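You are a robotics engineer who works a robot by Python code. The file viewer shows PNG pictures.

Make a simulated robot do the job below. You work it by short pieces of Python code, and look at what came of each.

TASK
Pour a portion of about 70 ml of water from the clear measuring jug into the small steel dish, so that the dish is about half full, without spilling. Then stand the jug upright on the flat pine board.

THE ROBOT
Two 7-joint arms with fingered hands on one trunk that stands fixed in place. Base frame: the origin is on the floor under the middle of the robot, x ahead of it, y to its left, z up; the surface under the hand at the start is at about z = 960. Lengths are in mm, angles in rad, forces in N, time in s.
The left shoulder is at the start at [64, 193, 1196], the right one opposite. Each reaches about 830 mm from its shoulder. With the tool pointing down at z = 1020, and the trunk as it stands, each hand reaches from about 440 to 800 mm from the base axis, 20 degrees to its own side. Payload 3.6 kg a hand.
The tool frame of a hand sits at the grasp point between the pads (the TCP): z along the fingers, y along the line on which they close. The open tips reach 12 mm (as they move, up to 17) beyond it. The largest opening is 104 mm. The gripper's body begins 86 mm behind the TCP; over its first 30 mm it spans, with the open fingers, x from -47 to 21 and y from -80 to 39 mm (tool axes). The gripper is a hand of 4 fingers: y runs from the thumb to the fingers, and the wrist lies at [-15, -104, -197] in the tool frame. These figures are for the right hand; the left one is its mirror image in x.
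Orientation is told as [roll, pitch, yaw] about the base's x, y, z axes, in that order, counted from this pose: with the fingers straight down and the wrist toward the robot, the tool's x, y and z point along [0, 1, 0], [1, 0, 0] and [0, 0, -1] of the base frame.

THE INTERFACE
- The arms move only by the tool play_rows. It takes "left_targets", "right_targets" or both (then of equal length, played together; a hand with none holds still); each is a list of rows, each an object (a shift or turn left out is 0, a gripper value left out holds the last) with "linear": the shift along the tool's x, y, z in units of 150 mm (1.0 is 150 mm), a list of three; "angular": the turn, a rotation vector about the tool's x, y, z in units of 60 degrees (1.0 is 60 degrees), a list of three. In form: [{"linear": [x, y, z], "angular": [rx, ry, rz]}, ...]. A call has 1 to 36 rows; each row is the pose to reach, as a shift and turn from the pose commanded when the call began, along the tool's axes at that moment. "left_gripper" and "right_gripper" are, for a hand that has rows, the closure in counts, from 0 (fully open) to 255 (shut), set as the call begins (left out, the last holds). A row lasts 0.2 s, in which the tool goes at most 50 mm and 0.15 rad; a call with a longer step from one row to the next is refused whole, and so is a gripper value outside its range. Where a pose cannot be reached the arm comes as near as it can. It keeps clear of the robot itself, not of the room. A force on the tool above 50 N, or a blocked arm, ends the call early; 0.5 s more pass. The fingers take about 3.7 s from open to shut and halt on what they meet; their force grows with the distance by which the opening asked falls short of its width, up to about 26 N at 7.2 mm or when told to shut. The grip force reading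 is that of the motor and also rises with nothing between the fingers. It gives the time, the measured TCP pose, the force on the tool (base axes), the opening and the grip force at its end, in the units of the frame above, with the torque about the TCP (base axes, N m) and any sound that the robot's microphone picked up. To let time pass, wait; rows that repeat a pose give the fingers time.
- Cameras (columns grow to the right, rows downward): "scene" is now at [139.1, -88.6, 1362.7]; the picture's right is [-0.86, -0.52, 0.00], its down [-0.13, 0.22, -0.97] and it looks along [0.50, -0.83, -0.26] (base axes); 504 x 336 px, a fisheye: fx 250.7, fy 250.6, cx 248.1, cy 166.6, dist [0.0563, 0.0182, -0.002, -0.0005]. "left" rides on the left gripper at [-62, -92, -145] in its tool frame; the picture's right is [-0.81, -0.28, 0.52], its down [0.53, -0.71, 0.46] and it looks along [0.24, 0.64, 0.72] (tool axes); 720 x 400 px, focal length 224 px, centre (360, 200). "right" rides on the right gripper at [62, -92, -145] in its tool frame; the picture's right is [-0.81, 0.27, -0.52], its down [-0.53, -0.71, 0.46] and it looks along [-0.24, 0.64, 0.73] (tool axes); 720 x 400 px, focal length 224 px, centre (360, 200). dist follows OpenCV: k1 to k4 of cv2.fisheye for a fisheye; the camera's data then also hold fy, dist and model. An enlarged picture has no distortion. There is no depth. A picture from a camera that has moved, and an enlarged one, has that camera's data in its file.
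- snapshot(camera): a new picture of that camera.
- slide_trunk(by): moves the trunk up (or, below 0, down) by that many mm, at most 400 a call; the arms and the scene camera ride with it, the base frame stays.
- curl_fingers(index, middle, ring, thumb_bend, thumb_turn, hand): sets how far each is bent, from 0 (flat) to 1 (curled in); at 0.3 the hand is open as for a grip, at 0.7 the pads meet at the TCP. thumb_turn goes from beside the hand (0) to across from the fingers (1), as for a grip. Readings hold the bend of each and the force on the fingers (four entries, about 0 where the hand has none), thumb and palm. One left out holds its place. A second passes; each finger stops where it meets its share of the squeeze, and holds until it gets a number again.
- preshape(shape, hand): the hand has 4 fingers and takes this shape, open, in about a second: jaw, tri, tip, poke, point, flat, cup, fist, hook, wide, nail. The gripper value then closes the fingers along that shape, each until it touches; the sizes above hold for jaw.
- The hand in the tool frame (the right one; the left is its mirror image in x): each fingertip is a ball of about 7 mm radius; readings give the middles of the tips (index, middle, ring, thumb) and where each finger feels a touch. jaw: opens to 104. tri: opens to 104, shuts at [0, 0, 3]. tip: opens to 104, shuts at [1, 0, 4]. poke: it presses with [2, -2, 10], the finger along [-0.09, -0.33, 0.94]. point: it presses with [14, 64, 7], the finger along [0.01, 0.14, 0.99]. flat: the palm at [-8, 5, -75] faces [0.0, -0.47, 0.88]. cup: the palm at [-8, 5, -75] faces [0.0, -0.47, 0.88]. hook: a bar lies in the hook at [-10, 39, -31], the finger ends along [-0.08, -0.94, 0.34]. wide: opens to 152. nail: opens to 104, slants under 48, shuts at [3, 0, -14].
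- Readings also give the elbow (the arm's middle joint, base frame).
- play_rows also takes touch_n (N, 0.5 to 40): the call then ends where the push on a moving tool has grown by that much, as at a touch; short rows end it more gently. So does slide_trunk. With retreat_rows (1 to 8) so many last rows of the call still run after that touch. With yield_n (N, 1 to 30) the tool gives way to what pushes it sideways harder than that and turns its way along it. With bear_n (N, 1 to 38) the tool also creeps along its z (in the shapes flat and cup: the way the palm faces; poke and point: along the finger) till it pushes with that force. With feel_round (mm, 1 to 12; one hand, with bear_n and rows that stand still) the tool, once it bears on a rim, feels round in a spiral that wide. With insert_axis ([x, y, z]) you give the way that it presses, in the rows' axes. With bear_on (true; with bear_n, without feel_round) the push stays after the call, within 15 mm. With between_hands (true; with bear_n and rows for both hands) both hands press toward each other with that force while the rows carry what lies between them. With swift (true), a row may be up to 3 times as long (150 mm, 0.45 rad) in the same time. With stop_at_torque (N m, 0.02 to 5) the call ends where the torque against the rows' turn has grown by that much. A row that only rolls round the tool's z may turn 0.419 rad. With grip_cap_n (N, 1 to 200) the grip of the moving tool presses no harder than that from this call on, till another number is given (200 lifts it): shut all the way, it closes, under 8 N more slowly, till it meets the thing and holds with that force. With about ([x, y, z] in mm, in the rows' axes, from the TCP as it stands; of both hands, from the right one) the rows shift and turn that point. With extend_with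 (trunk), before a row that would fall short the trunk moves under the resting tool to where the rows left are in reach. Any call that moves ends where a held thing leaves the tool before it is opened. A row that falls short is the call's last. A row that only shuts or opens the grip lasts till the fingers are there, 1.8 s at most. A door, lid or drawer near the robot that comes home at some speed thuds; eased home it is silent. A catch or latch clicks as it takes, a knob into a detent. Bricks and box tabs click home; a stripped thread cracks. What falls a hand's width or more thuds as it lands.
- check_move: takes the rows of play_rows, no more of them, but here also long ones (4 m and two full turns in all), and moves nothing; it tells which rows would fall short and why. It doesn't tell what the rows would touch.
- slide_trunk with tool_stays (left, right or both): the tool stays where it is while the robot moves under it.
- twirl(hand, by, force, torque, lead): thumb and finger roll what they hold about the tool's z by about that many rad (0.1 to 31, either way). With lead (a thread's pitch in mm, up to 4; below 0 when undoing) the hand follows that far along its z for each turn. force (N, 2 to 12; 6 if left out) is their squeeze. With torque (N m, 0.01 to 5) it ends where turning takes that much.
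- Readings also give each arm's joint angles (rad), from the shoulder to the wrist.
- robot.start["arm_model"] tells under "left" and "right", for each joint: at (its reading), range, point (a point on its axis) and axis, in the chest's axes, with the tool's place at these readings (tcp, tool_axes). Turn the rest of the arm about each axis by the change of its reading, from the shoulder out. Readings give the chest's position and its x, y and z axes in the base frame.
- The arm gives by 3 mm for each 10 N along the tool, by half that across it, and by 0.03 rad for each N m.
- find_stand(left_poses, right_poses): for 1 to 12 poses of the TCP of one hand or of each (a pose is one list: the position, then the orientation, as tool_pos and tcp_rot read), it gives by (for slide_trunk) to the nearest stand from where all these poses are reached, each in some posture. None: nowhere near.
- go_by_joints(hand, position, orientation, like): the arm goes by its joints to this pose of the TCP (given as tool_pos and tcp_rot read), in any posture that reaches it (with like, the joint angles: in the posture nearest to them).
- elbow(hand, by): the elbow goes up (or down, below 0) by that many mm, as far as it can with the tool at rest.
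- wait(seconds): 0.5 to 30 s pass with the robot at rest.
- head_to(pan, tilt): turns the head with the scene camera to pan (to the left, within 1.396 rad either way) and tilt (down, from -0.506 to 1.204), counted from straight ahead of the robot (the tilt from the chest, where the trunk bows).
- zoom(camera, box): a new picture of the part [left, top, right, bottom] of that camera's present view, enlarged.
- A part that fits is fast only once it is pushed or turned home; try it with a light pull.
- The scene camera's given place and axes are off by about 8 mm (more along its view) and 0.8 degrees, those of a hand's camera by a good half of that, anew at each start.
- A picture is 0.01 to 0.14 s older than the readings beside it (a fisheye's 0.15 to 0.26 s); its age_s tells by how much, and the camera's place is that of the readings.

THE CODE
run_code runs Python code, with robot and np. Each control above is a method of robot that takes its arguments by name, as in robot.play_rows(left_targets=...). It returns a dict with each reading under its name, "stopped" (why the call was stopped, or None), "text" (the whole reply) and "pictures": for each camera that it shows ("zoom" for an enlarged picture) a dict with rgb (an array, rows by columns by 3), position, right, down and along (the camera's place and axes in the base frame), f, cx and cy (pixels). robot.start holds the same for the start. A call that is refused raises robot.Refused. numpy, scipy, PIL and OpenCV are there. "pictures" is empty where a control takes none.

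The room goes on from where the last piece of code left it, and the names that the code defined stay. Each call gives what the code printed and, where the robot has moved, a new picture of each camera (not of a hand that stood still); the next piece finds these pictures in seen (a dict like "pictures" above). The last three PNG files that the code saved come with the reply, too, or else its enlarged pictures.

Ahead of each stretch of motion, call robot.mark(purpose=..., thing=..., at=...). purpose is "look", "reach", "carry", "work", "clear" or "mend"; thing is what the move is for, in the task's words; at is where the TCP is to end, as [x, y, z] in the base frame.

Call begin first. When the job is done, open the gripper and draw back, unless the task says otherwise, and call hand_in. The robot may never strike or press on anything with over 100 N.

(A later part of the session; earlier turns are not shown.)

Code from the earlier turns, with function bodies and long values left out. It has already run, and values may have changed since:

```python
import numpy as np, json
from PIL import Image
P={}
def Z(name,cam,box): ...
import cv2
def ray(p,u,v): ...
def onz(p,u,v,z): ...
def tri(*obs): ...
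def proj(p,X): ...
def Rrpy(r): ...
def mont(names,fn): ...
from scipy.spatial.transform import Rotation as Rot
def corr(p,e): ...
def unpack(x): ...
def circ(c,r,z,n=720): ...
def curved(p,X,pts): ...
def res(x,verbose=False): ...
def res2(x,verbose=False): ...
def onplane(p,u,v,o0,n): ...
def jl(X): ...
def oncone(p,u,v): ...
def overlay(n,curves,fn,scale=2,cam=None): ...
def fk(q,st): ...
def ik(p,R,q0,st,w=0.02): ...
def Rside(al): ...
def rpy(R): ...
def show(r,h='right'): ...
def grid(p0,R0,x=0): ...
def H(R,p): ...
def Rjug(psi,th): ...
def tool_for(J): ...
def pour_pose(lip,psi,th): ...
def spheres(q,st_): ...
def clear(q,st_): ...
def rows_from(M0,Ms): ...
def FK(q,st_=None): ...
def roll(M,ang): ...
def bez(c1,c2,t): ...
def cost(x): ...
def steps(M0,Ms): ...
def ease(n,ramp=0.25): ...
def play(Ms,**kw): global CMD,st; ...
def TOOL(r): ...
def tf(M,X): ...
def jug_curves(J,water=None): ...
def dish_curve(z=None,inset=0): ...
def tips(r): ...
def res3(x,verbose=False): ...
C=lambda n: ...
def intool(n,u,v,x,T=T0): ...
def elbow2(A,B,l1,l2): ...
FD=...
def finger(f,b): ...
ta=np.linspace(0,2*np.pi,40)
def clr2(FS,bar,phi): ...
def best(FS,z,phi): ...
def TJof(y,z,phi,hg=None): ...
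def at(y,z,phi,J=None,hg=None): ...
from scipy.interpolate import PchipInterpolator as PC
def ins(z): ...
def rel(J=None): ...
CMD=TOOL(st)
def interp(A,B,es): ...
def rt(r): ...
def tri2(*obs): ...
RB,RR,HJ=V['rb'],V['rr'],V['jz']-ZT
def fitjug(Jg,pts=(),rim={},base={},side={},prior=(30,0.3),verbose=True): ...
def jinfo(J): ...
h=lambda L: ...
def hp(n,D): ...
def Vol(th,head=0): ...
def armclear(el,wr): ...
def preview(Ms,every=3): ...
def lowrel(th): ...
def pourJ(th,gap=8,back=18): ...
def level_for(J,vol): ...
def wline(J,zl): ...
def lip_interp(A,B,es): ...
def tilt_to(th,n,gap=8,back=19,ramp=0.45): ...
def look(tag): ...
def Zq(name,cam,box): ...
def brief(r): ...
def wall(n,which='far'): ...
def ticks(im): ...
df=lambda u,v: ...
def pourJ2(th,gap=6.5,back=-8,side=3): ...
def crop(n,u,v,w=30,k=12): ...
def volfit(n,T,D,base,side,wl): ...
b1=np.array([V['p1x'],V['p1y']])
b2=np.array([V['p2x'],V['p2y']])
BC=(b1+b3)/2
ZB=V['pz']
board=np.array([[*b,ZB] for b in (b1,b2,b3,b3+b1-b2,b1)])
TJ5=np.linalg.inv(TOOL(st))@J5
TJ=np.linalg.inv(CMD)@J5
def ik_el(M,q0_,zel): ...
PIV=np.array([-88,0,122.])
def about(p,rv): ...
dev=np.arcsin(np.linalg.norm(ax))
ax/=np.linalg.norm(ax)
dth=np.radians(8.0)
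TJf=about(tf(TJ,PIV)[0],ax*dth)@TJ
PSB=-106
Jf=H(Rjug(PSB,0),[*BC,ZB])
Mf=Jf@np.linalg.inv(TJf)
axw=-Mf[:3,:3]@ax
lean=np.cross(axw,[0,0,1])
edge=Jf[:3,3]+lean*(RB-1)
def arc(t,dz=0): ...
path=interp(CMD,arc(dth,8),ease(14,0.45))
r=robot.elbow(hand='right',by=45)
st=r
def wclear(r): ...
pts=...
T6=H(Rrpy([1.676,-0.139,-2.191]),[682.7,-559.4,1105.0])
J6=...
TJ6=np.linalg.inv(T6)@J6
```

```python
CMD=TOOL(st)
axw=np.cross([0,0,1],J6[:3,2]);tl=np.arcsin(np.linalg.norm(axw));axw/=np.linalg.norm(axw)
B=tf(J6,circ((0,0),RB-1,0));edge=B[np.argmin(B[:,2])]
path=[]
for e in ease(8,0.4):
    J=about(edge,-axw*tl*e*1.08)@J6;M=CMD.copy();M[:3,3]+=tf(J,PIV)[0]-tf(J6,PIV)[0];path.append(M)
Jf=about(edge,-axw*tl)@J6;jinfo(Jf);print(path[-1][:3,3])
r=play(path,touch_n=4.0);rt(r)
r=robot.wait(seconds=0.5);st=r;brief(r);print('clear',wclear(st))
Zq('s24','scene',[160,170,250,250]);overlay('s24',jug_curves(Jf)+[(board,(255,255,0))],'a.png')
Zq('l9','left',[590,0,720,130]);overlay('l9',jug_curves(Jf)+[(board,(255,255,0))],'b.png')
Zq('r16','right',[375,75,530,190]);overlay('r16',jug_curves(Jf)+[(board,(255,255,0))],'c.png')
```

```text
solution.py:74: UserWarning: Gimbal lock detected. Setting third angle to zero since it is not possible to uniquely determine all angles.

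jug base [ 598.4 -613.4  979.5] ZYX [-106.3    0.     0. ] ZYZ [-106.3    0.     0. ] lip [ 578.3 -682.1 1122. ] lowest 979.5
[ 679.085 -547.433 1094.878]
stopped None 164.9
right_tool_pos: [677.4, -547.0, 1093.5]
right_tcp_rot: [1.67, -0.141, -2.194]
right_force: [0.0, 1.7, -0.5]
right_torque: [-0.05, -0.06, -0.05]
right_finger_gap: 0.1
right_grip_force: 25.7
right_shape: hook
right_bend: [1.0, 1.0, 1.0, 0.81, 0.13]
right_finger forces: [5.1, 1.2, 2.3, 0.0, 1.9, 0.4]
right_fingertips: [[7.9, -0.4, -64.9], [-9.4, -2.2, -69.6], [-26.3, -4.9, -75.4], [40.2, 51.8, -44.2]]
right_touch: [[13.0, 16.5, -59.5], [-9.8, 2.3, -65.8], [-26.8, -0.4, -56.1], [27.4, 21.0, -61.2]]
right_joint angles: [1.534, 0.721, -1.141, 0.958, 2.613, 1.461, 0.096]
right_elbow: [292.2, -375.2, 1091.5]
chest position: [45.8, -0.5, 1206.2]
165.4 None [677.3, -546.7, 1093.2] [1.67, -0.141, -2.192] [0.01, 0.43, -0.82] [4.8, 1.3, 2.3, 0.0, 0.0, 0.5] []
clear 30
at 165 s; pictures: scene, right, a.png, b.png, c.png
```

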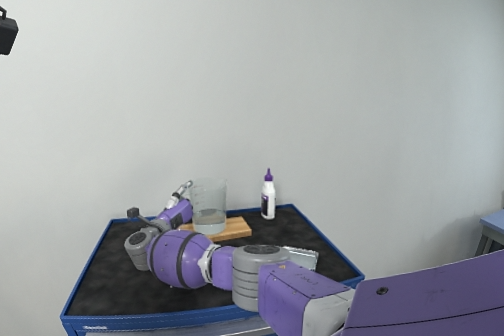

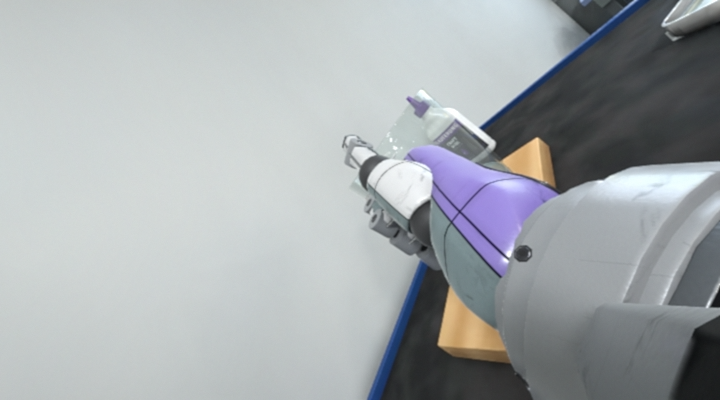

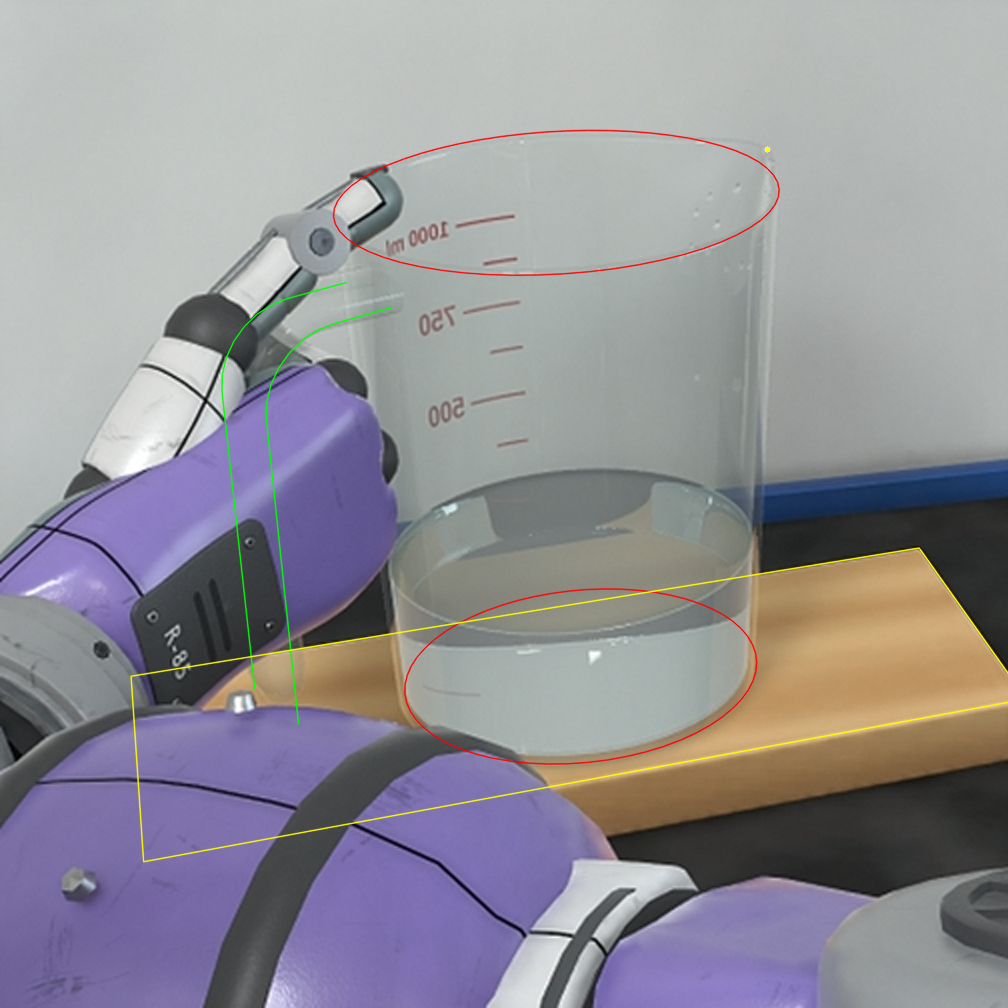

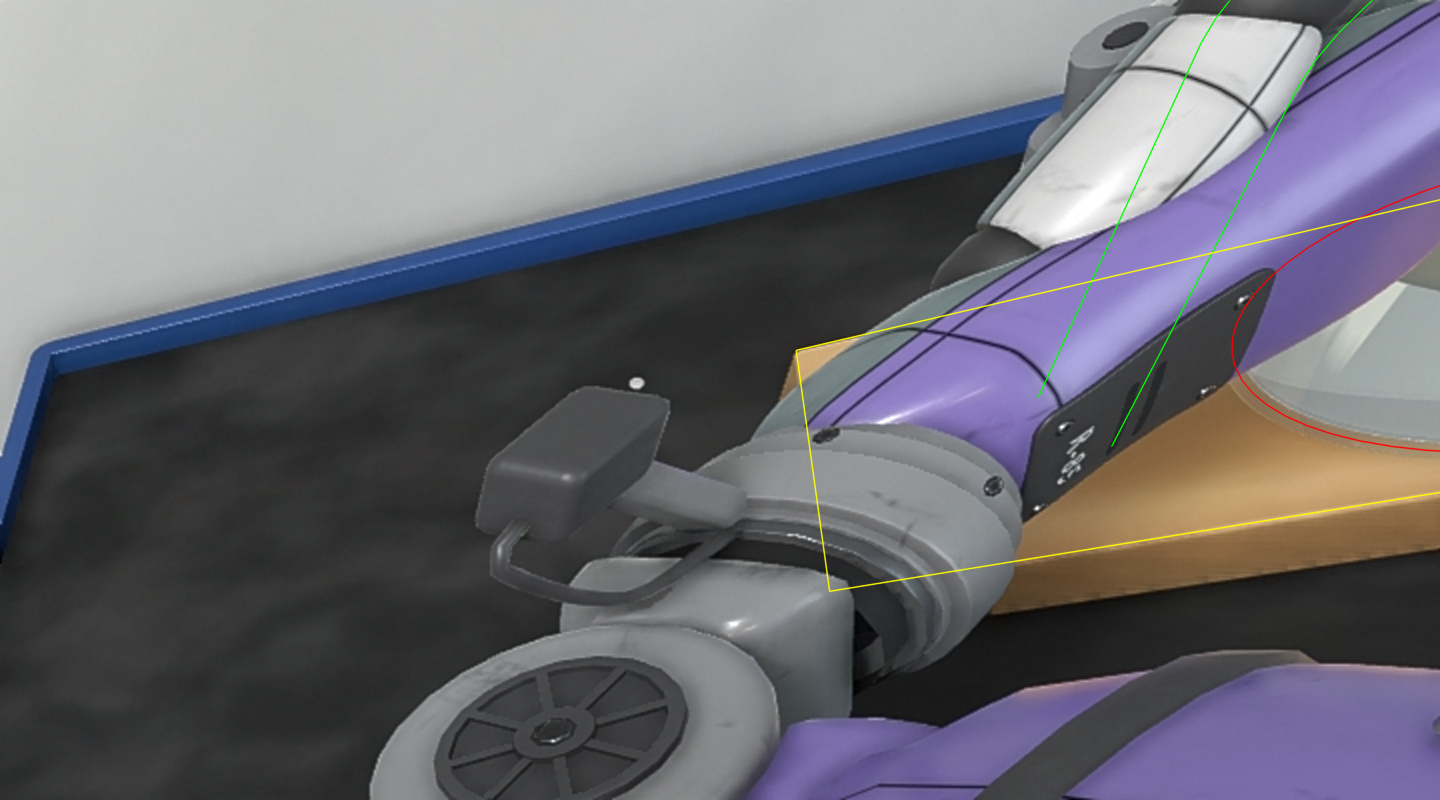

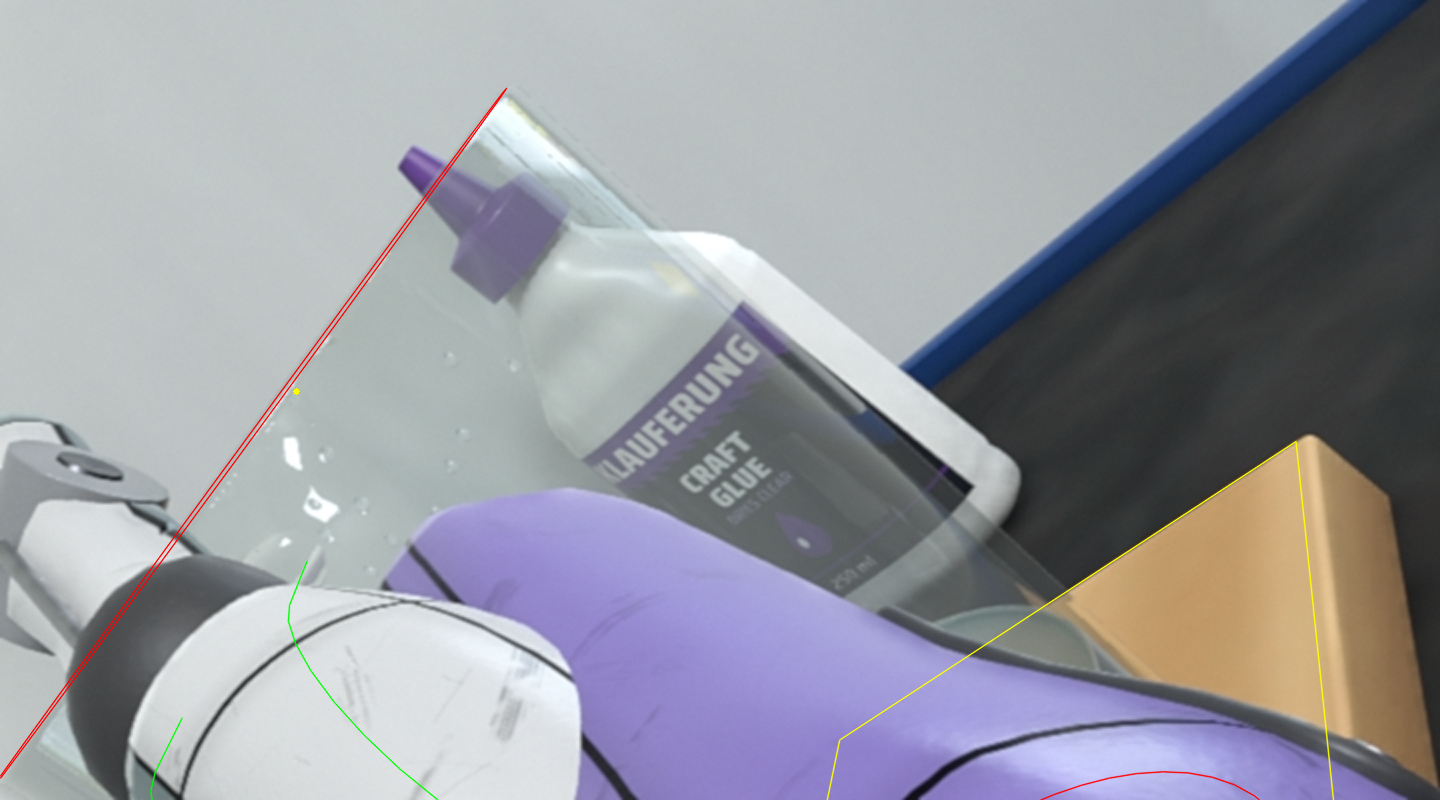

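```python
robot.mark(purpose='clear',thing='clear measuring jug',at=[520,-400,1160])
r=robot.curl_fingers(index=0.85,middle=0.85,ring=0.85,thumb_bend=0.2,thumb_turn=0.5,hand='right');rt(r)
r=robot.wait(seconds=1.0);st=r;rt(r);print('clear',wclear(st))
Zq('s25','scene',[165,172,240,240]);overlay('s25',[],'a.png')
Zq('l10','left',[650,20,720,90]);overlay('l10',[],'b.png')
Zq('r17','right',[335,75,535,275])
im=P['r17']['rgb'].astype(np.float32);im=np.clip(im+1.5*(im-cv2.GaussianBlur(im,(0,0),6)),0,255).astype(np.uint8);Image.fromarray(cv2.resize(im,None,fx=2,fy=2,interpolation=cv2.INTER_CUBIC)).save('c.png')
```

```text
stopped None 166.9
right_tool_pos: [678.4, -547.6, 1093.8]
right_tcp_rot: [1.673, -0.131, -2.188]
right_force: [0.2, 0.0, -0.3]
right_mean force: [0.16, 0.2, -1.05]
right_torque: [-0.05, -0.04, 0.06]
right_finger_gap: 71.3
right_grip_force: 0.8
right_shape: fingers
right_bend: [1.0, 0.98, 0.98, 0.33, 0.43]
right_finger forces: [1.1, 0.0, 0.0, 0.1, 0.0, 0.0]
right_fingertips: [[6.0, -15.4, -58.2], [-9.1, -14.5, -54.2], [-26.3, -17.5, -58.9], [79.0, -47.7, -24.4]]
right_touch: [[16.2, 16.7, -56.2], -, -, -]
right_joint angles: [1.532, 0.721, -1.14, 0.958, 2.615, 1.459, 0.105]
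right_elbow: [291.8, -377.3, 1090.3]
chest position: [45.8, -0.7, 1206.2]
stopped None 167.9
right_tool_pos: [678.9, -547.4, 1092.1]
right_tcp_rot: [1.673, -0.131, -2.19]
right_force: [0.0, -0.2, -2.4]
right_mean force: [0.35, -0.29, -0.43]
right_torque: [-0.07, -0.14, 0.0]
right_finger_gap: 68.9
right_grip_force: 1.3
right_shape: fingers
right_bend: [0.9, 0.87, 0.88, 0.27, 0.5]
right_finger forces: [2.4, 0.0, 0.1, 0.0, 0.0, 0.0]
right_fingertips: [[3.9, -16.0, -39.0], [-8.9, -14.8, -33.3], [-24.7, -17.6, -38.5], [72.0, -62.5, -25.2]]
right_touch: [[17.9, 26.3, -49.8], -, -, -]
right_joint angles: [1.532, 0.719, -1.14, 0.956, 2.615, 1.461, 0.106]
right_elbow: [291.4, -378.3, 1090.2]
chest position: [46.0, -0.8, 1206.1]
clear 30
at 168 s; pictures: scene, right, a.png, b.png, c.png
```

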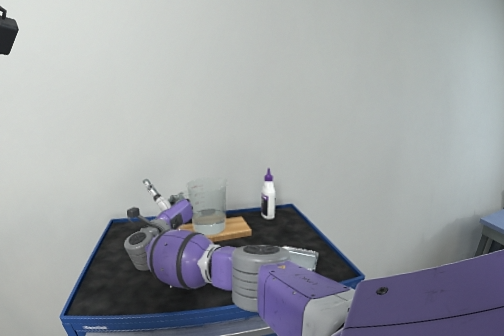

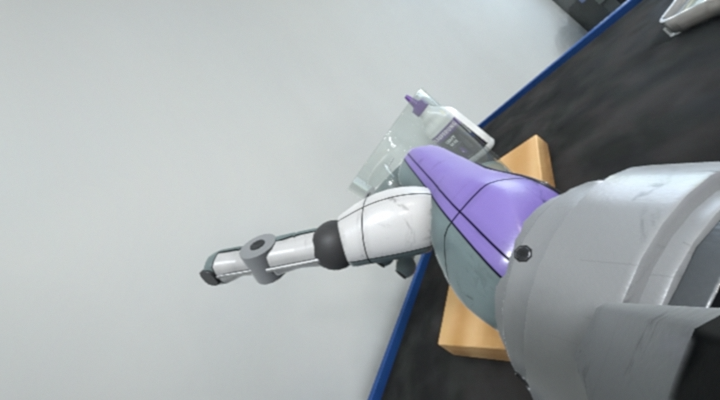

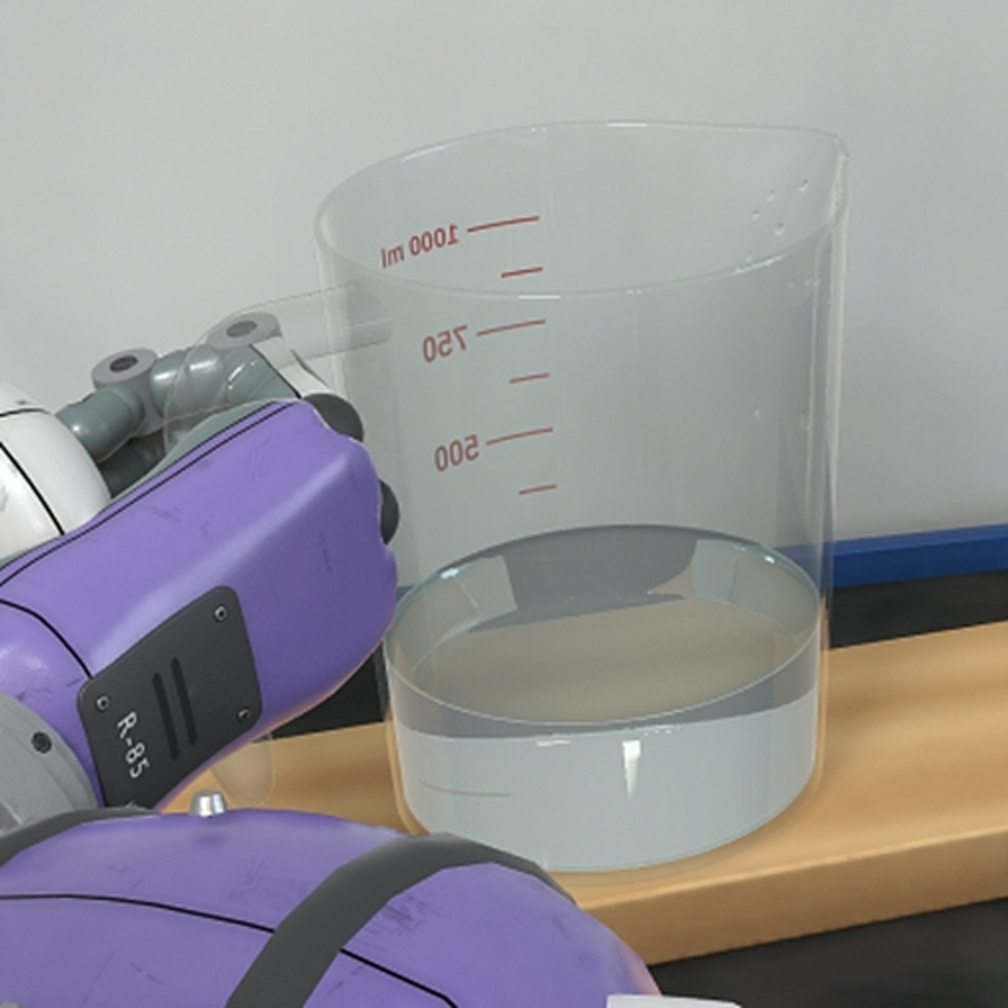

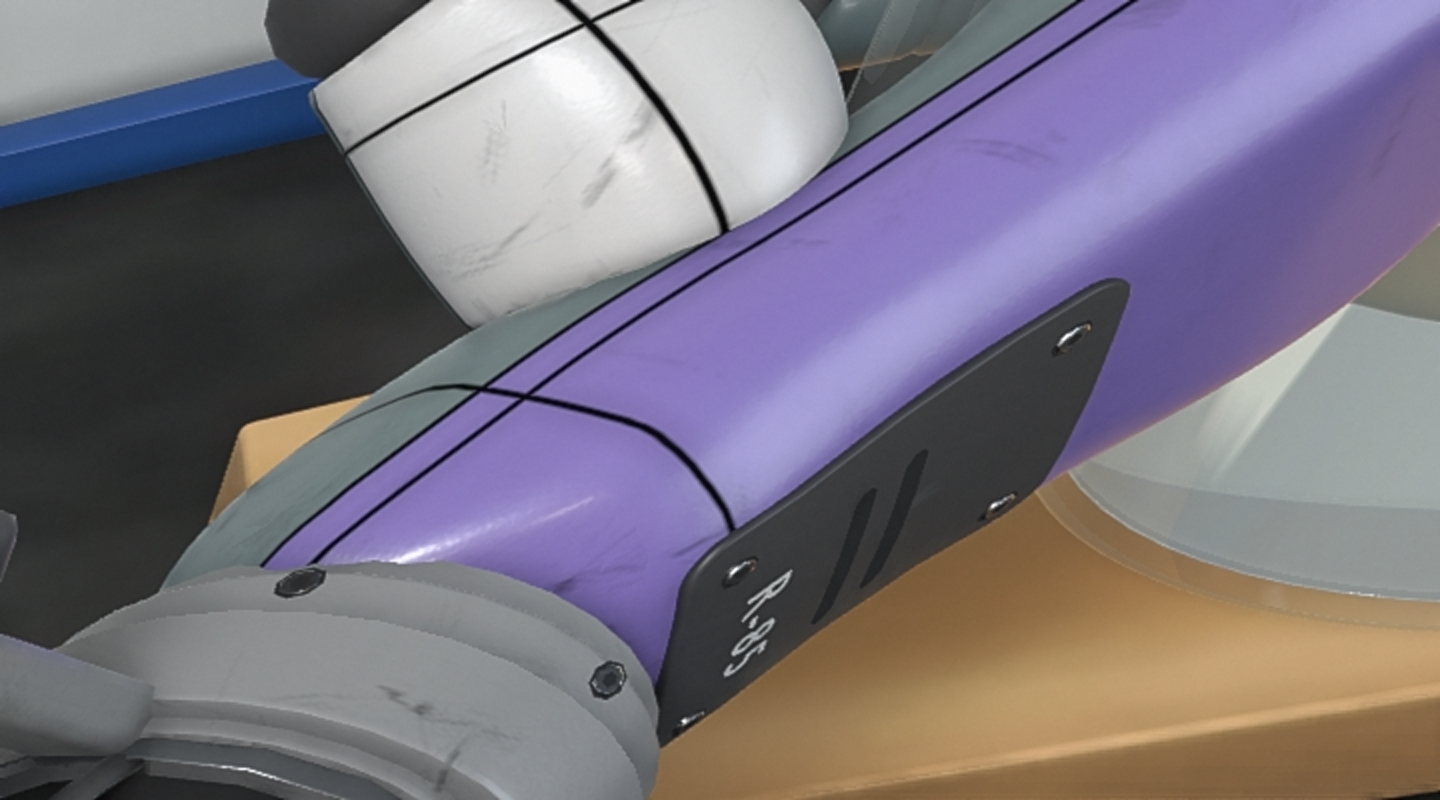

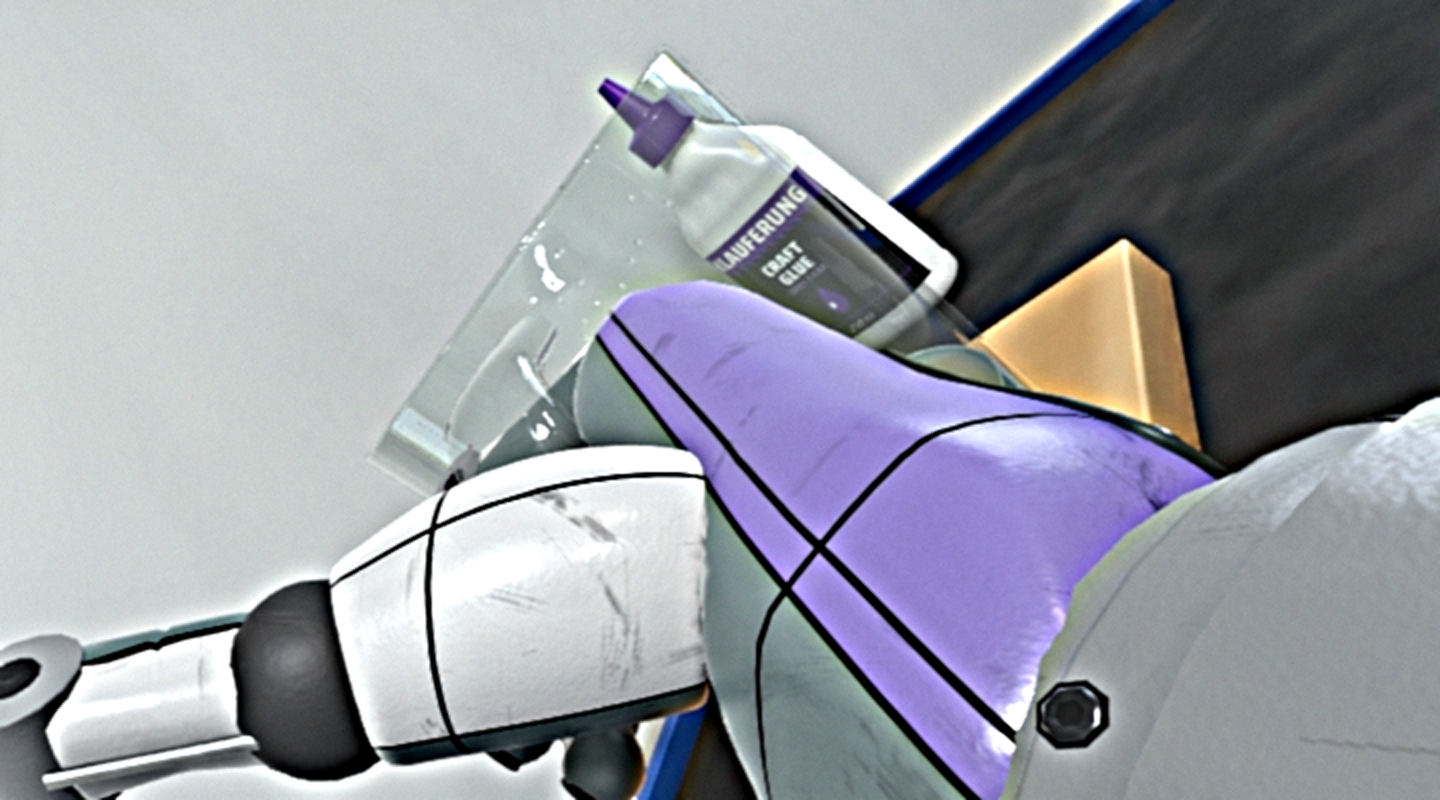

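```python
import warnings;warnings.filterwarnings('ignore')
pts=hp('s25',{'1000a':(467,230),'1000b':(540,218),'875a':(501,275),'875b':(543,269),'750a':(476,334),'750b':(546,321),'625a':(509,382),'625b':(550,376),'500a':(486,443),'500b':(553,430),'htip':(245,794)})
J7=fitjug(Jf,pts,rim={'s25':h([(314,225),(410,153),(540,125),(620,121),(400,279),(530,297),(640,293),(740,272)]),'r17':h([(530,228),(435,360),(592,145)])},
 base={'s25':h([(620,880),(750,850),(815,800),(400,812)]),'l10':h([(1040,495),(1130,566),(1280,612),(1430,630)])},
 side={'s25':h([(843,350),(834,530),(826,750),(330,330),(388,720)]),'r17':h([(700,82),(965,318),(378,468),(425,493)])},prior=(5,0.06));jinfo(J7)
TJ7=np.linalg.inv(TOOL(st))@J7;print(TJ7);print('bar',tf(TJ7,[[-96,0,110],[-95.3,0,80]]),'touch in jug',tf(np.linalg.inv(TJ7),[17.9,26.3,-49.8]))
def clr3(bends,TJx):
    Ti=np.linalg.inv(TJx);ch=cw=1e9
    for f,b in zip('imr',bends):
        S=finger(f,b)[0]
        for dx in (-4,4):
            X=tf(Ti,np.c_[np.full(len(S),FD[f]['h']+dx),S[:,:2]]);xc=-(94+2.3*(X[:,2]-33)/77)
            ch=min(ch,(np.hypot(X[:,0,None]-xc[:,None]-5*np.cos(ta),X[:,1,None]-12*np.sin(ta)).min(1)-S[:,2]).min())
            cw=min(cw,(np.hypot(X[:,0],X[:,1])-RB-(RR-RB)*(X[:,2]+4)/HJ-S[:,2]).min())
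    return round(ch,1),round(cw,1)
def TJt(y,z,phi,tilt,hg=100): return TJof(y,z,phi,hg)@about(np.array([-95.3,0,hg-10]),np.radians([0,-tilt,0]))
def best3(bends,z,phi,tilt):
    v=[];ys=np.arange(-12,21,0.5)
    for y in ys:
        ch,cw=clr3(bends,TJt(y,z,phi,tilt));v.append(min(ch,cw))
        if ch<-2: break
    i=int(np.argmax(v));return f"{z}:{ys[i]}/{v[i]}"
for bends,zs in (((.62,.70,.66),(-57,-50,-40,-35,-30,-25)),((.56,.62,.62),(-35,-30,-25,-20,-15,-10,-5,0,10,20))):
    for phi,tilt in ((15,0),(18,0),(18,4)): print(bends,phi,tilt,*[best3(bends,z,phi,tilt) for z in zs])
```

```text
1000a [1.  0.1]; 1000b [ 0.3 -0.6]; 875a [0.7 0.4]; 875b [-0.7 -0.3]; 750a [-0.2  0.6]; 750b [-0.2 -0.2]; 625a [0.7 0.5]; 625b [-0.9 -1.2]; 500a [-0.3  0.6]; 500b [-0.3 -0.5]; htip [ 1.4 -3.2]; s25 [-0.2 -1.3 -0.5 -0.8 -1.6 -0.   1.   0.3]; r17 [ 0.5  0.7 -0.2]; s25 [-2.4 -0.2 -0.4 -1.4]; l10 [-2.2 -0.4  0.2  1. ]; side -1.0; side -1.4; side -1.2; side -0.4; side -1.2; side -0.8; side 0.0; side -0.5; side -1.5; 
jug base [ 599.7 -612.4  978.4] ZYX [-104.9    0.     0.2] ZYZ [167.3   0.2  87.8] lip [ 580.9 -681.5 1120.9] lowest 978.2
[[  -0.158   -0.047    0.986 -122.287]
 [   0.928   -0.348    0.132   83.144]
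 [   0.337    0.936    0.098  -39.459]
 [   0.       0.       0.       1.   ]]
bar [[  1.348   8.538 -61.01 ]
 [-28.354   5.235 -63.727]] touch in jug [[-78.343   3.533 129.771]]
(0.62, 0.7, 0.66) 15 0 -57:16.0/0.9 -50:16.0/1.3 -40:15.5/2.1 -35:15.0/2.8 -30:14.0/3.4 -25:11.0/2.6
(0.62, 0.7, 0.66) 18 0 -57:16.5/0.0 -50:16.5/0.4 -40:15.5/1.9 -35:15.0/2.9 -30:14.0/3.9 -25:10.5/3.1
(0.62, 0.7, 0.66) 18 4 -57:16.5/-0.2 -50:16.5/0.7 -40:16.0/2.3 -35:15.5/3.2 -30:13.5/3.4 -25:10.5/3.0
(0.56, 0.62, 0.62) 15 0 -35:18.5/1.4 -30:17.5/2.4 -25:17.0/3.9 -20:13.5/2.9 -15:9.0/2.2 -10:6.0/2.7 -5:4.0/2.8 0:2.0/3.1 10:-1.0/5.7 20:-3.0/9.6
(0.56, 0.62, 0.62) 18 0 -35:18.0/1.4 -30:17.0/2.5 -25:16.5/4.4 -20:12.5/3.7 -15:8.5/3.4 -10:5.5/2.9 -5:3.5/3.1 0:1.5/3.8 10:-2.0/6.5 20:-4.0/10.2
(0.56, 0.62, 0.62) 18 4 -35:18.5/1.8 -30:17.5/2.9 -25:16.0/3.8 -20:11.5/2.9 -15:8.0/2.2 -10:5.5/1.6 -5:3.5/1.6 0:1.5/2.3 10:-2.0/5.4 20:-3.5/9.2
at 168 s; pictures: none, as the robot has not moved
```

```python
JB=H(Rjug(-104.9,0),J7[:3,3])
def out(y,z,phi,hg=100): return JB@np.linalg.inv(TJof(y,z,phi,hg))
print('cmd vs meas',CMD[:3,3]-TOOL(st)[:3,3])
MA=out(14.5,-52,17);pv=H(np.eye(3),[0,10,-58])
pathA=[M@np.linalg.inv(pv) for M in interp(CMD@pv,MA@pv,ease(7,0.45))]
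print([clr3((.85,.85,.85),np.linalg.inv(M)@JB) for M in pathA],clr3((.62,.72,.68),np.linalg.inv(MA)@JB))
r=play(pathA,touch_n=3.0);brief(r);print('clear',wclear(st),st['right_elbow'],st['right_bend'])
def rel2():
    now=np.linalg.inv(TOOL(st))@JB;print('bar now',tf(now,[[-95.3,0,100]]),'phi',np.degrees(np.arctan2(now[2,0],now[1,0])).round(1),'model clearance',clr3(st['right_bend'][:3],now))
rel2()
assert not r['stopped']
r=robot.curl_fingers(index=0.57,middle=0.71,ring=0.67,hand='right');print(r['right_bend'],r['right_fingertips'],r['right_finger forces'])
r=robot.wait(seconds=0.8);st=r;print(r['right_bend'],r['right_fingertips'],r['right_finger forces']);rel2()
Zq('s26','scene',[150,168,240,250]);overlay('s26',jug_curves(JB)+tips(st),'a.png')
```

```text
cmd vs meas [ 0.185 -0.033  2.778]
[(np.float64(3.5), np.float64(0.1)), (np.float64(2.8), np.float64(1.4)), (np.float64(1.9), np.float64(3.3)), (np.float64(0.8), np.float64(5.4)), (np.float64(-0.1), np.float64(7.2)), (np.float64(-1.0), np.float64(8.5)), (np.float64(-1.3), np.float64(9.0))] (np.float64(2.4), np.float64(0.3))
169.7 None [674.8, -535.8, 1077.0] [1.573, 0.003, -2.126] None [0.1, 0.0, 0.2, 0.1, 0.0, 0.0] []
clear 23 [277.9, -379.9, 1062.9] [0.85, 0.85, 0.85, 0.27, 0.5]
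bar now [[  1.516  13.446 -51.163]] phi 16.9 model clearance (np.float64(-0.5), np.float64(8.2))
[0.7, 0.75, 0.73, 0.23, 0.5] [[4.7, 15.4, -1.1], [-9.8, -1.2, -7.2], [-26.2, 3.3, -8.1], [71.8, -63.7, -25.3]] [0.5, 0.0, 0.0, 0.1, 0.1, 0.1]
[0.56, 0.71, 0.68, 0.21, 0.49] [[5.8, 25.6, 3.5], [-10.9, 5.1, 1.6], [-28.7, 10.1, 0.3], [71.8, -63.7, -25.3]] [0.4, 0.0, 0.1, 0.1, 0.1, 0.1]
bar now [[  1.305  13.858 -51.06 ]] phi 17.0 model clearance (np.float64(4.0), np.float64(-0.9))
at 172 s; pictures: scene, right, a.png
```

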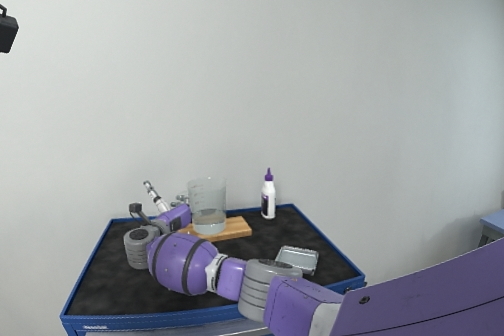

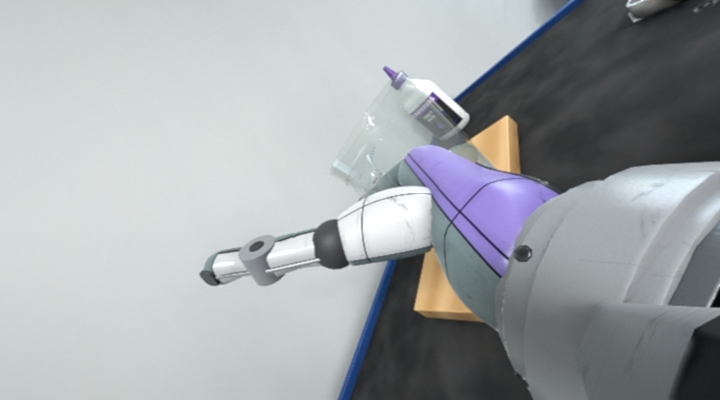

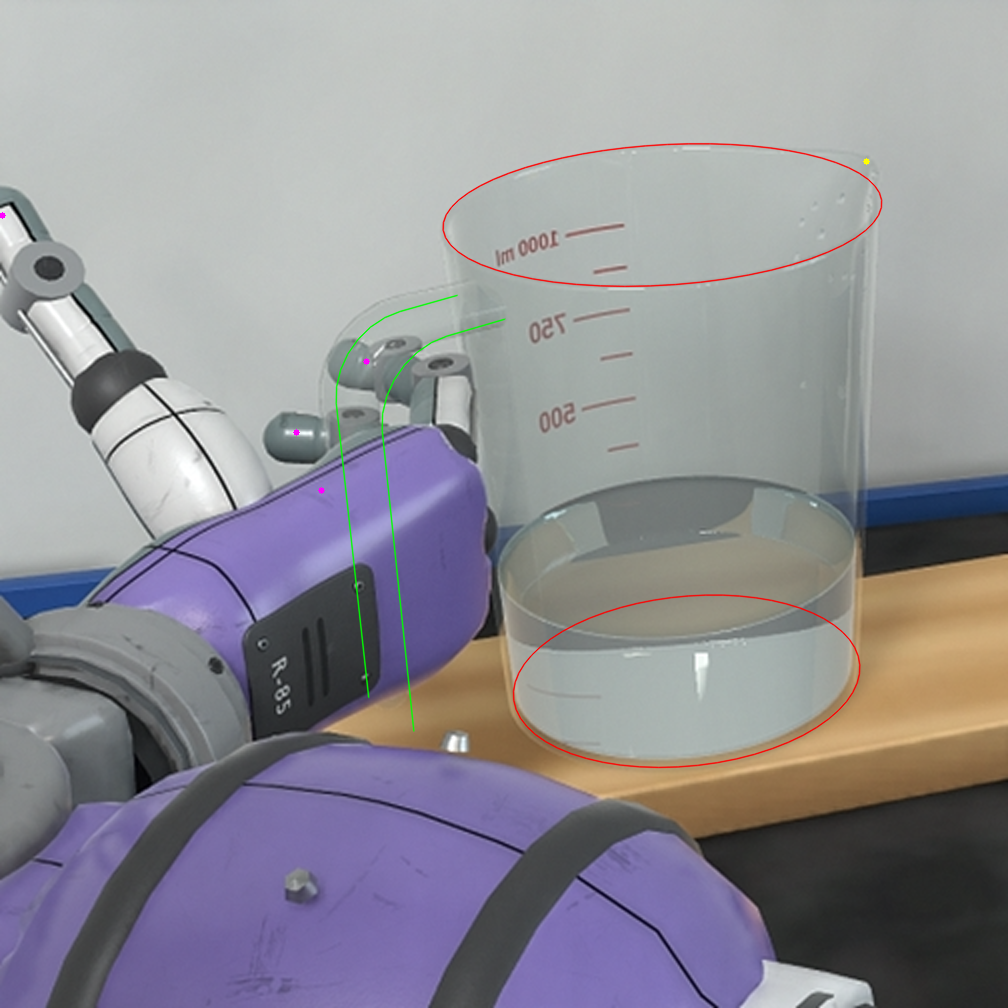

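```python
print(st.get('right_touch'))
Zq('rw','right',[640,0,720,80]);overlay('rw',[(dish_curve(),(255,255,0))],'b.png')
r=robot.elbow(hand='right',by=70);st=r;brief(r);print('clear',wclear(st),st['right_elbow'],st['right_joint angles']);rel2()
W=np.array([(-52,14.5,17),(-45,16,17),(-36,16.3,17),(-29,16.3,17.5),(-25,16.2,18),(-20,12.8,18),(-15,8.7,18),(-10,5.7,18),(-5,3.5,18),(0,1.5,18),(10,-2,18),(20,-4,18),(40,-7,18)])
fO=PC(W[:,0],W[:,1:])
def outz(z):
    y,phi=fO(z);return out(y,z,phi)
r=play([outz(-52+23*e) for e in ease(6,0.4)],touch_n=2.0);brief(r);print('clear',wclear(st),st['right_elbow']);rel2()
assert not r['stopped']
r=robot.curl_fingers(middle=0.61,ring=0.61,hand='right');st=r;print(r['right_bend'],r['right_fingertips'],r['right_finger forces'],r.get('right_touch'));rel2()
Zq('s26','scene',[150,168,240,250]);overlay('s26',jug_curves(JB)+tips(st),'a.png')
```

```text
[[9.0, 48.3, -33.8], None, None, None]
173.0 None [674.8, -535.8, 1077.1] [1.575, 0.003, -2.128] None [0.1, 0.1, 0.0, 0.0, 0.0, 0.1] []
clear 42 [282.9, -396.1, 1100.7] [1.567, 0.798, -1.213, 1.127, 2.84, 1.496, 0.117]
bar now [[  1.518  13.549 -51.133]] phi 17.0 model clearance (np.float64(4.5), np.float64(-1.2))
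174.7 None [657.7, -522.6, 1078.1] [1.573, 0.004, -2.136] None [0.0, 0.1, 0.0, 0.0, 0.1, 0.0] []
clear 29 [265.7, -395.6, 1078.7]
bar now [[  0.391  15.949 -29.518]] phi 17.5 model clearance (np.float64(0.9), np.float64(6.4))
[0.56, 0.61, 0.61, 0.21, 0.49] [[6.2, 24.7, 4.8], [-10.6, 19.9, 4.3], [-27.6, 18.8, 0.6], [71.4, -62.9, -24.9]] [0.1, 0.0, 0.0, 0.1, 0.0, 0.0] None
bar now [[  0.09   15.705 -29.319]] phi 17.5 model clearance (np.float64(4.3), np.float64(1.2))
at 176 s; pictures: scene, right, b.png, a.png
```

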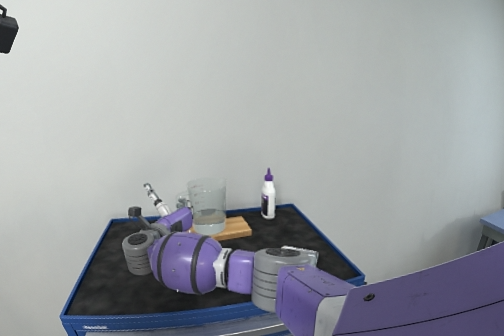

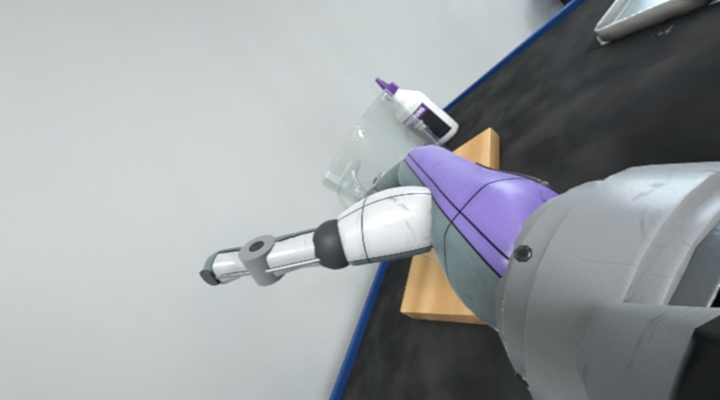

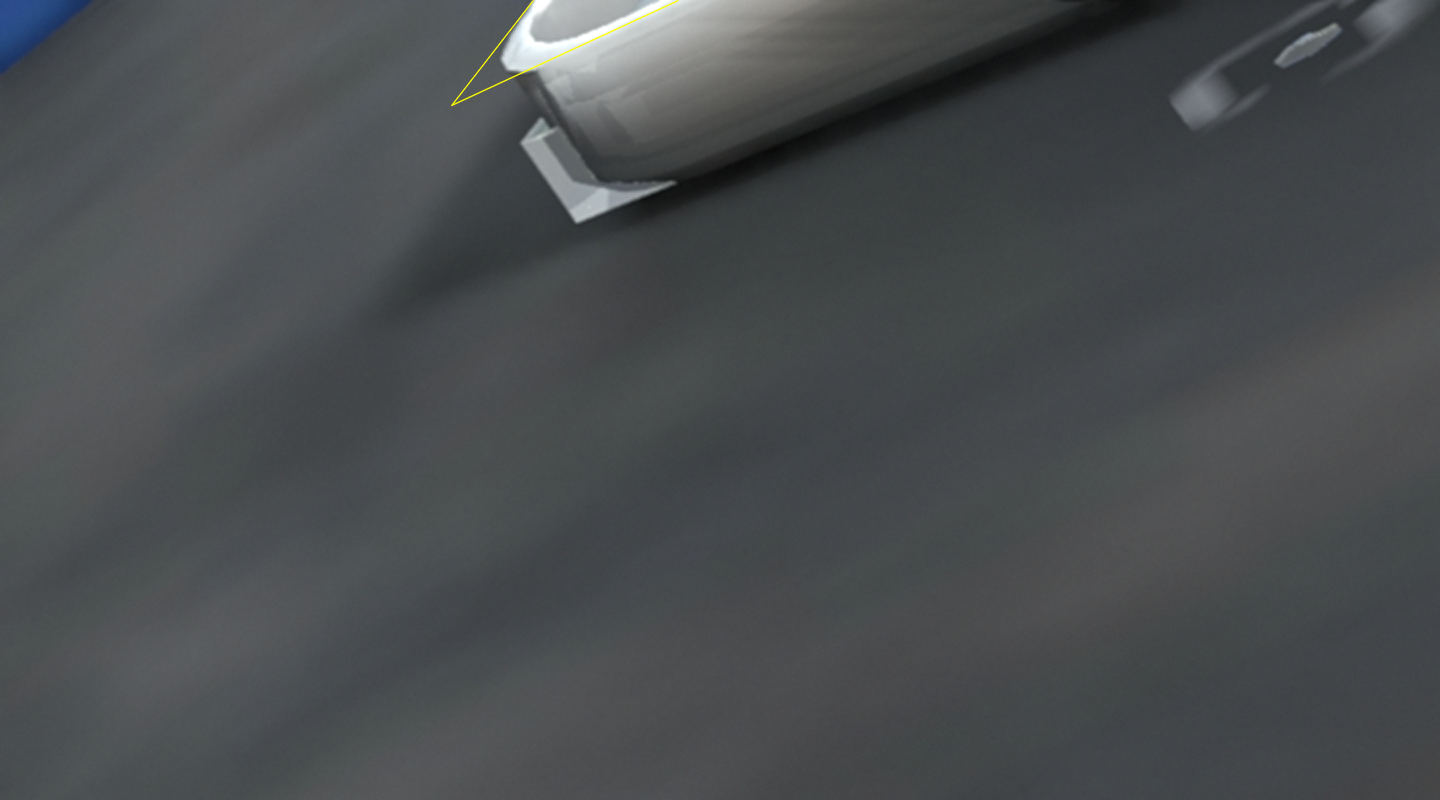

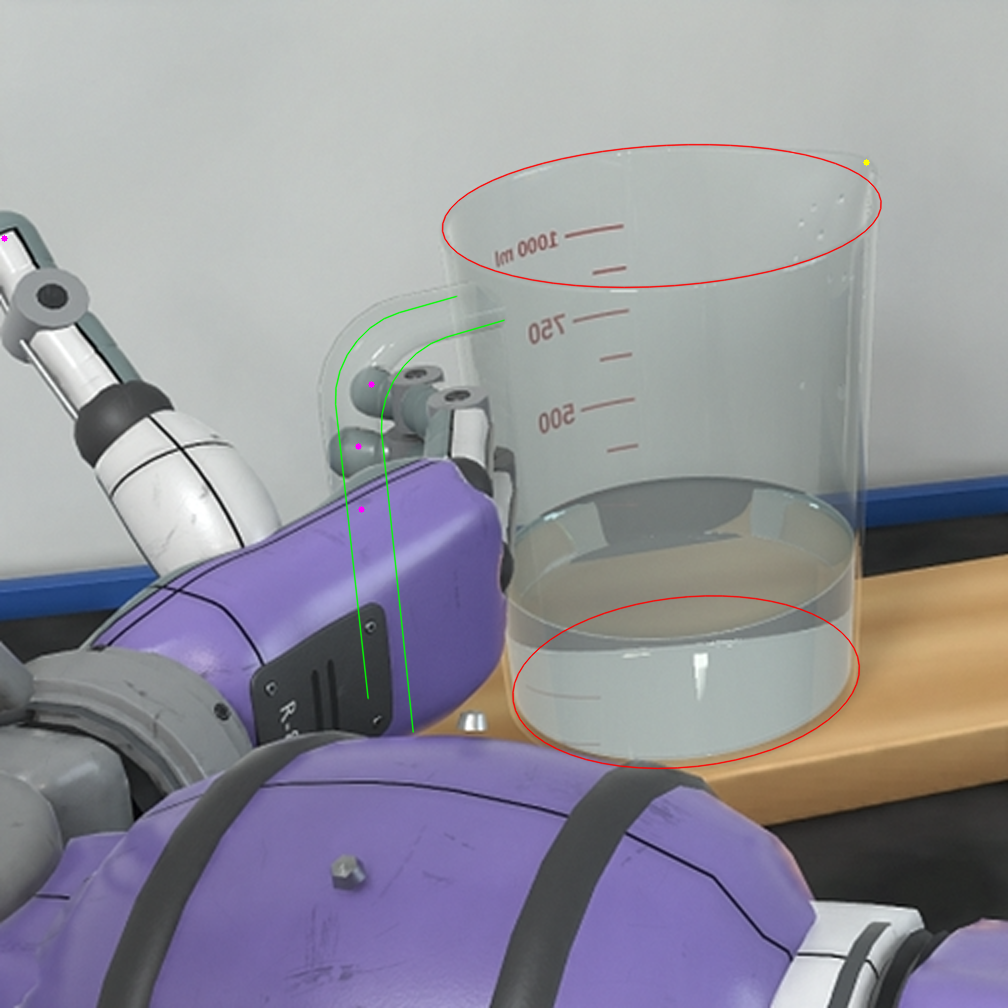

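```python
def outp(z):
    a_=np.radians(np.interp(z,[-29,-5,30],[0,5,13]))
    return JB@about(np.array([-75,0,90.]),np.array([-a_,0,0]))@np.linalg.inv(JB)@outz(z)
zs=-29+59*ease(12,0.2);path=[outp(z) for z in zs]
print([clr3((.56,.61,.61),np.linalg.inv(M)@JB) for M in path]);print([round(tf(M,[-15,-104,-197])[0,2]) for M in path])
r=play(path,touch_n=2.0);brief(r);print('clear',wclear(st),st['right_elbow']);rel2()
assert not r['stopped']
END=CMD.copy();END[:3,3]=[540,-425,1200]
es=ease(10,0.45);path=interp(CMD,END,es)
for M,e in zip(path,es): M[2,3]=CMD[2,3]+(END[2,3]-CMD[2,3])*e**1.3
print([tf(np.linalg.inv(JB)@M,[6,25,12])[0].round() for M in path[:6]],[clr3((.56,.61,.61),np.linalg.inv(M)@JB) for M in path[:6]])
t1=robot.check_move(right_targets=rows_from(CMD,path))['text'];print(t1)
assert t1.startswith('every') and min(min(clr3((.56,.61,.61),np.linalg.inv(M)@JB)) for M in path)>6
robot.mark(purpose='clear',thing='clear measuring jug',at=[540,-425,1200])
r=play(path);rt(r)
Zq('s27','scene',[160,168,260,255]);overlay('s27',[],'a.png')
Zq('s28','scene',[255,222,335,295]);overlay('s28',[],'b.png')
Zq('s29','scene',[90,150,370,330]);overlay('s29',[],'c.png')
```

```text
[(np.float64(4.0), np.float64(2.7)), (np.float64(4.8), np.float64(3.9)), (np.float64(4.0), np.float64(3.3)), (np.float64(4.1), np.float64(3.1)), (np.float64(4.5), np.float64(2.8)), (np.float64(5.7), np.float64(3.2)), (np.float64(6.8), np.float64(4.2)), (np.float64(8.2), np.float64(5.9)), (np.float64(10.0), np.float64(8.0)), (np.float64(12.7), np.float64(9.9)), (np.float64(15.5), np.float64(11.8)), (np.float64(16.6), np.float64(12.5))]
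[1064, 1066, 1069, 1073, 1076, 1080, 1085, 1089, 1094, 1099, 1103, 1105]
178.9 None [598.9, -509.7, 1083.5] [1.356, -0.068, -2.136] None [0.0, 0.0, 0.0, 0.0, 0.0, 0.0] []
clear 31 [224.6, -408.9, 1036.4]
bar now [[ 1.066 -4.987 27.45 ]] phi 17.9 model clearance (np.float64(16.7), np.float64(12.4))
[array([-73., -24., 113.]), array([-78., -30., 117.]), array([-86., -39., 127.]), array([-95., -50., 141.]), array([-105.,  -62.,  158.]), array([-115.,  -73.,  177.])] [(np.float64(17.4), np.float64(14.7)), (np.float64(19.1), np.float64(21.2)), (np.float64(24.4), np.float64(31.1)), (np.float64(34.3), np.float64(43.5)), (np.float64(46.8), np.float64(56.8)), (np.float64(60.2), np.float64(70.2))]
every row is in reach
right fingertips at the last pose, as now bent (base frame): [[530.0, -448.0, 1205.0], [530.0, -442.0, 1188.0], [523.0, -439.0, 1173.0], [568.0, -363.0, 1270.0]]
stopped None 181.4
right_tool_pos: [539.1, -423.6, 1198.8]
right_tcp_rot: [1.356, -0.068, -2.136]
right_force: [0.0, 0.7, -0.7]
right_torque: [0.01, 0.03, -0.01]
right_finger_gap: 98.9
right_grip_force: 0.1
right_shape: fingers
right_bend: [0.56, 0.61, 0.61, 0.21, 0.5]
right_finger forces: [0.1, 0.1, 0.1, 0.0, 0.0, 0.0]
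right_fingertips: [[6.2, 24.7, 4.8], [-10.6, 19.9, 4.3], [-27.6, 18.8, 0.6], [71.4, -62.9, -24.9]]
right_joint angles: [1.133, 0.387, -0.157, 2.023, 2.238, 1.801, -1.168]
right_elbow: [274.1, -307.8, 990.8]
chest position: [45.6, 0.4, 1205.1]
at 181 s; pictures: scene, right, a.png, b.png, c.png
```

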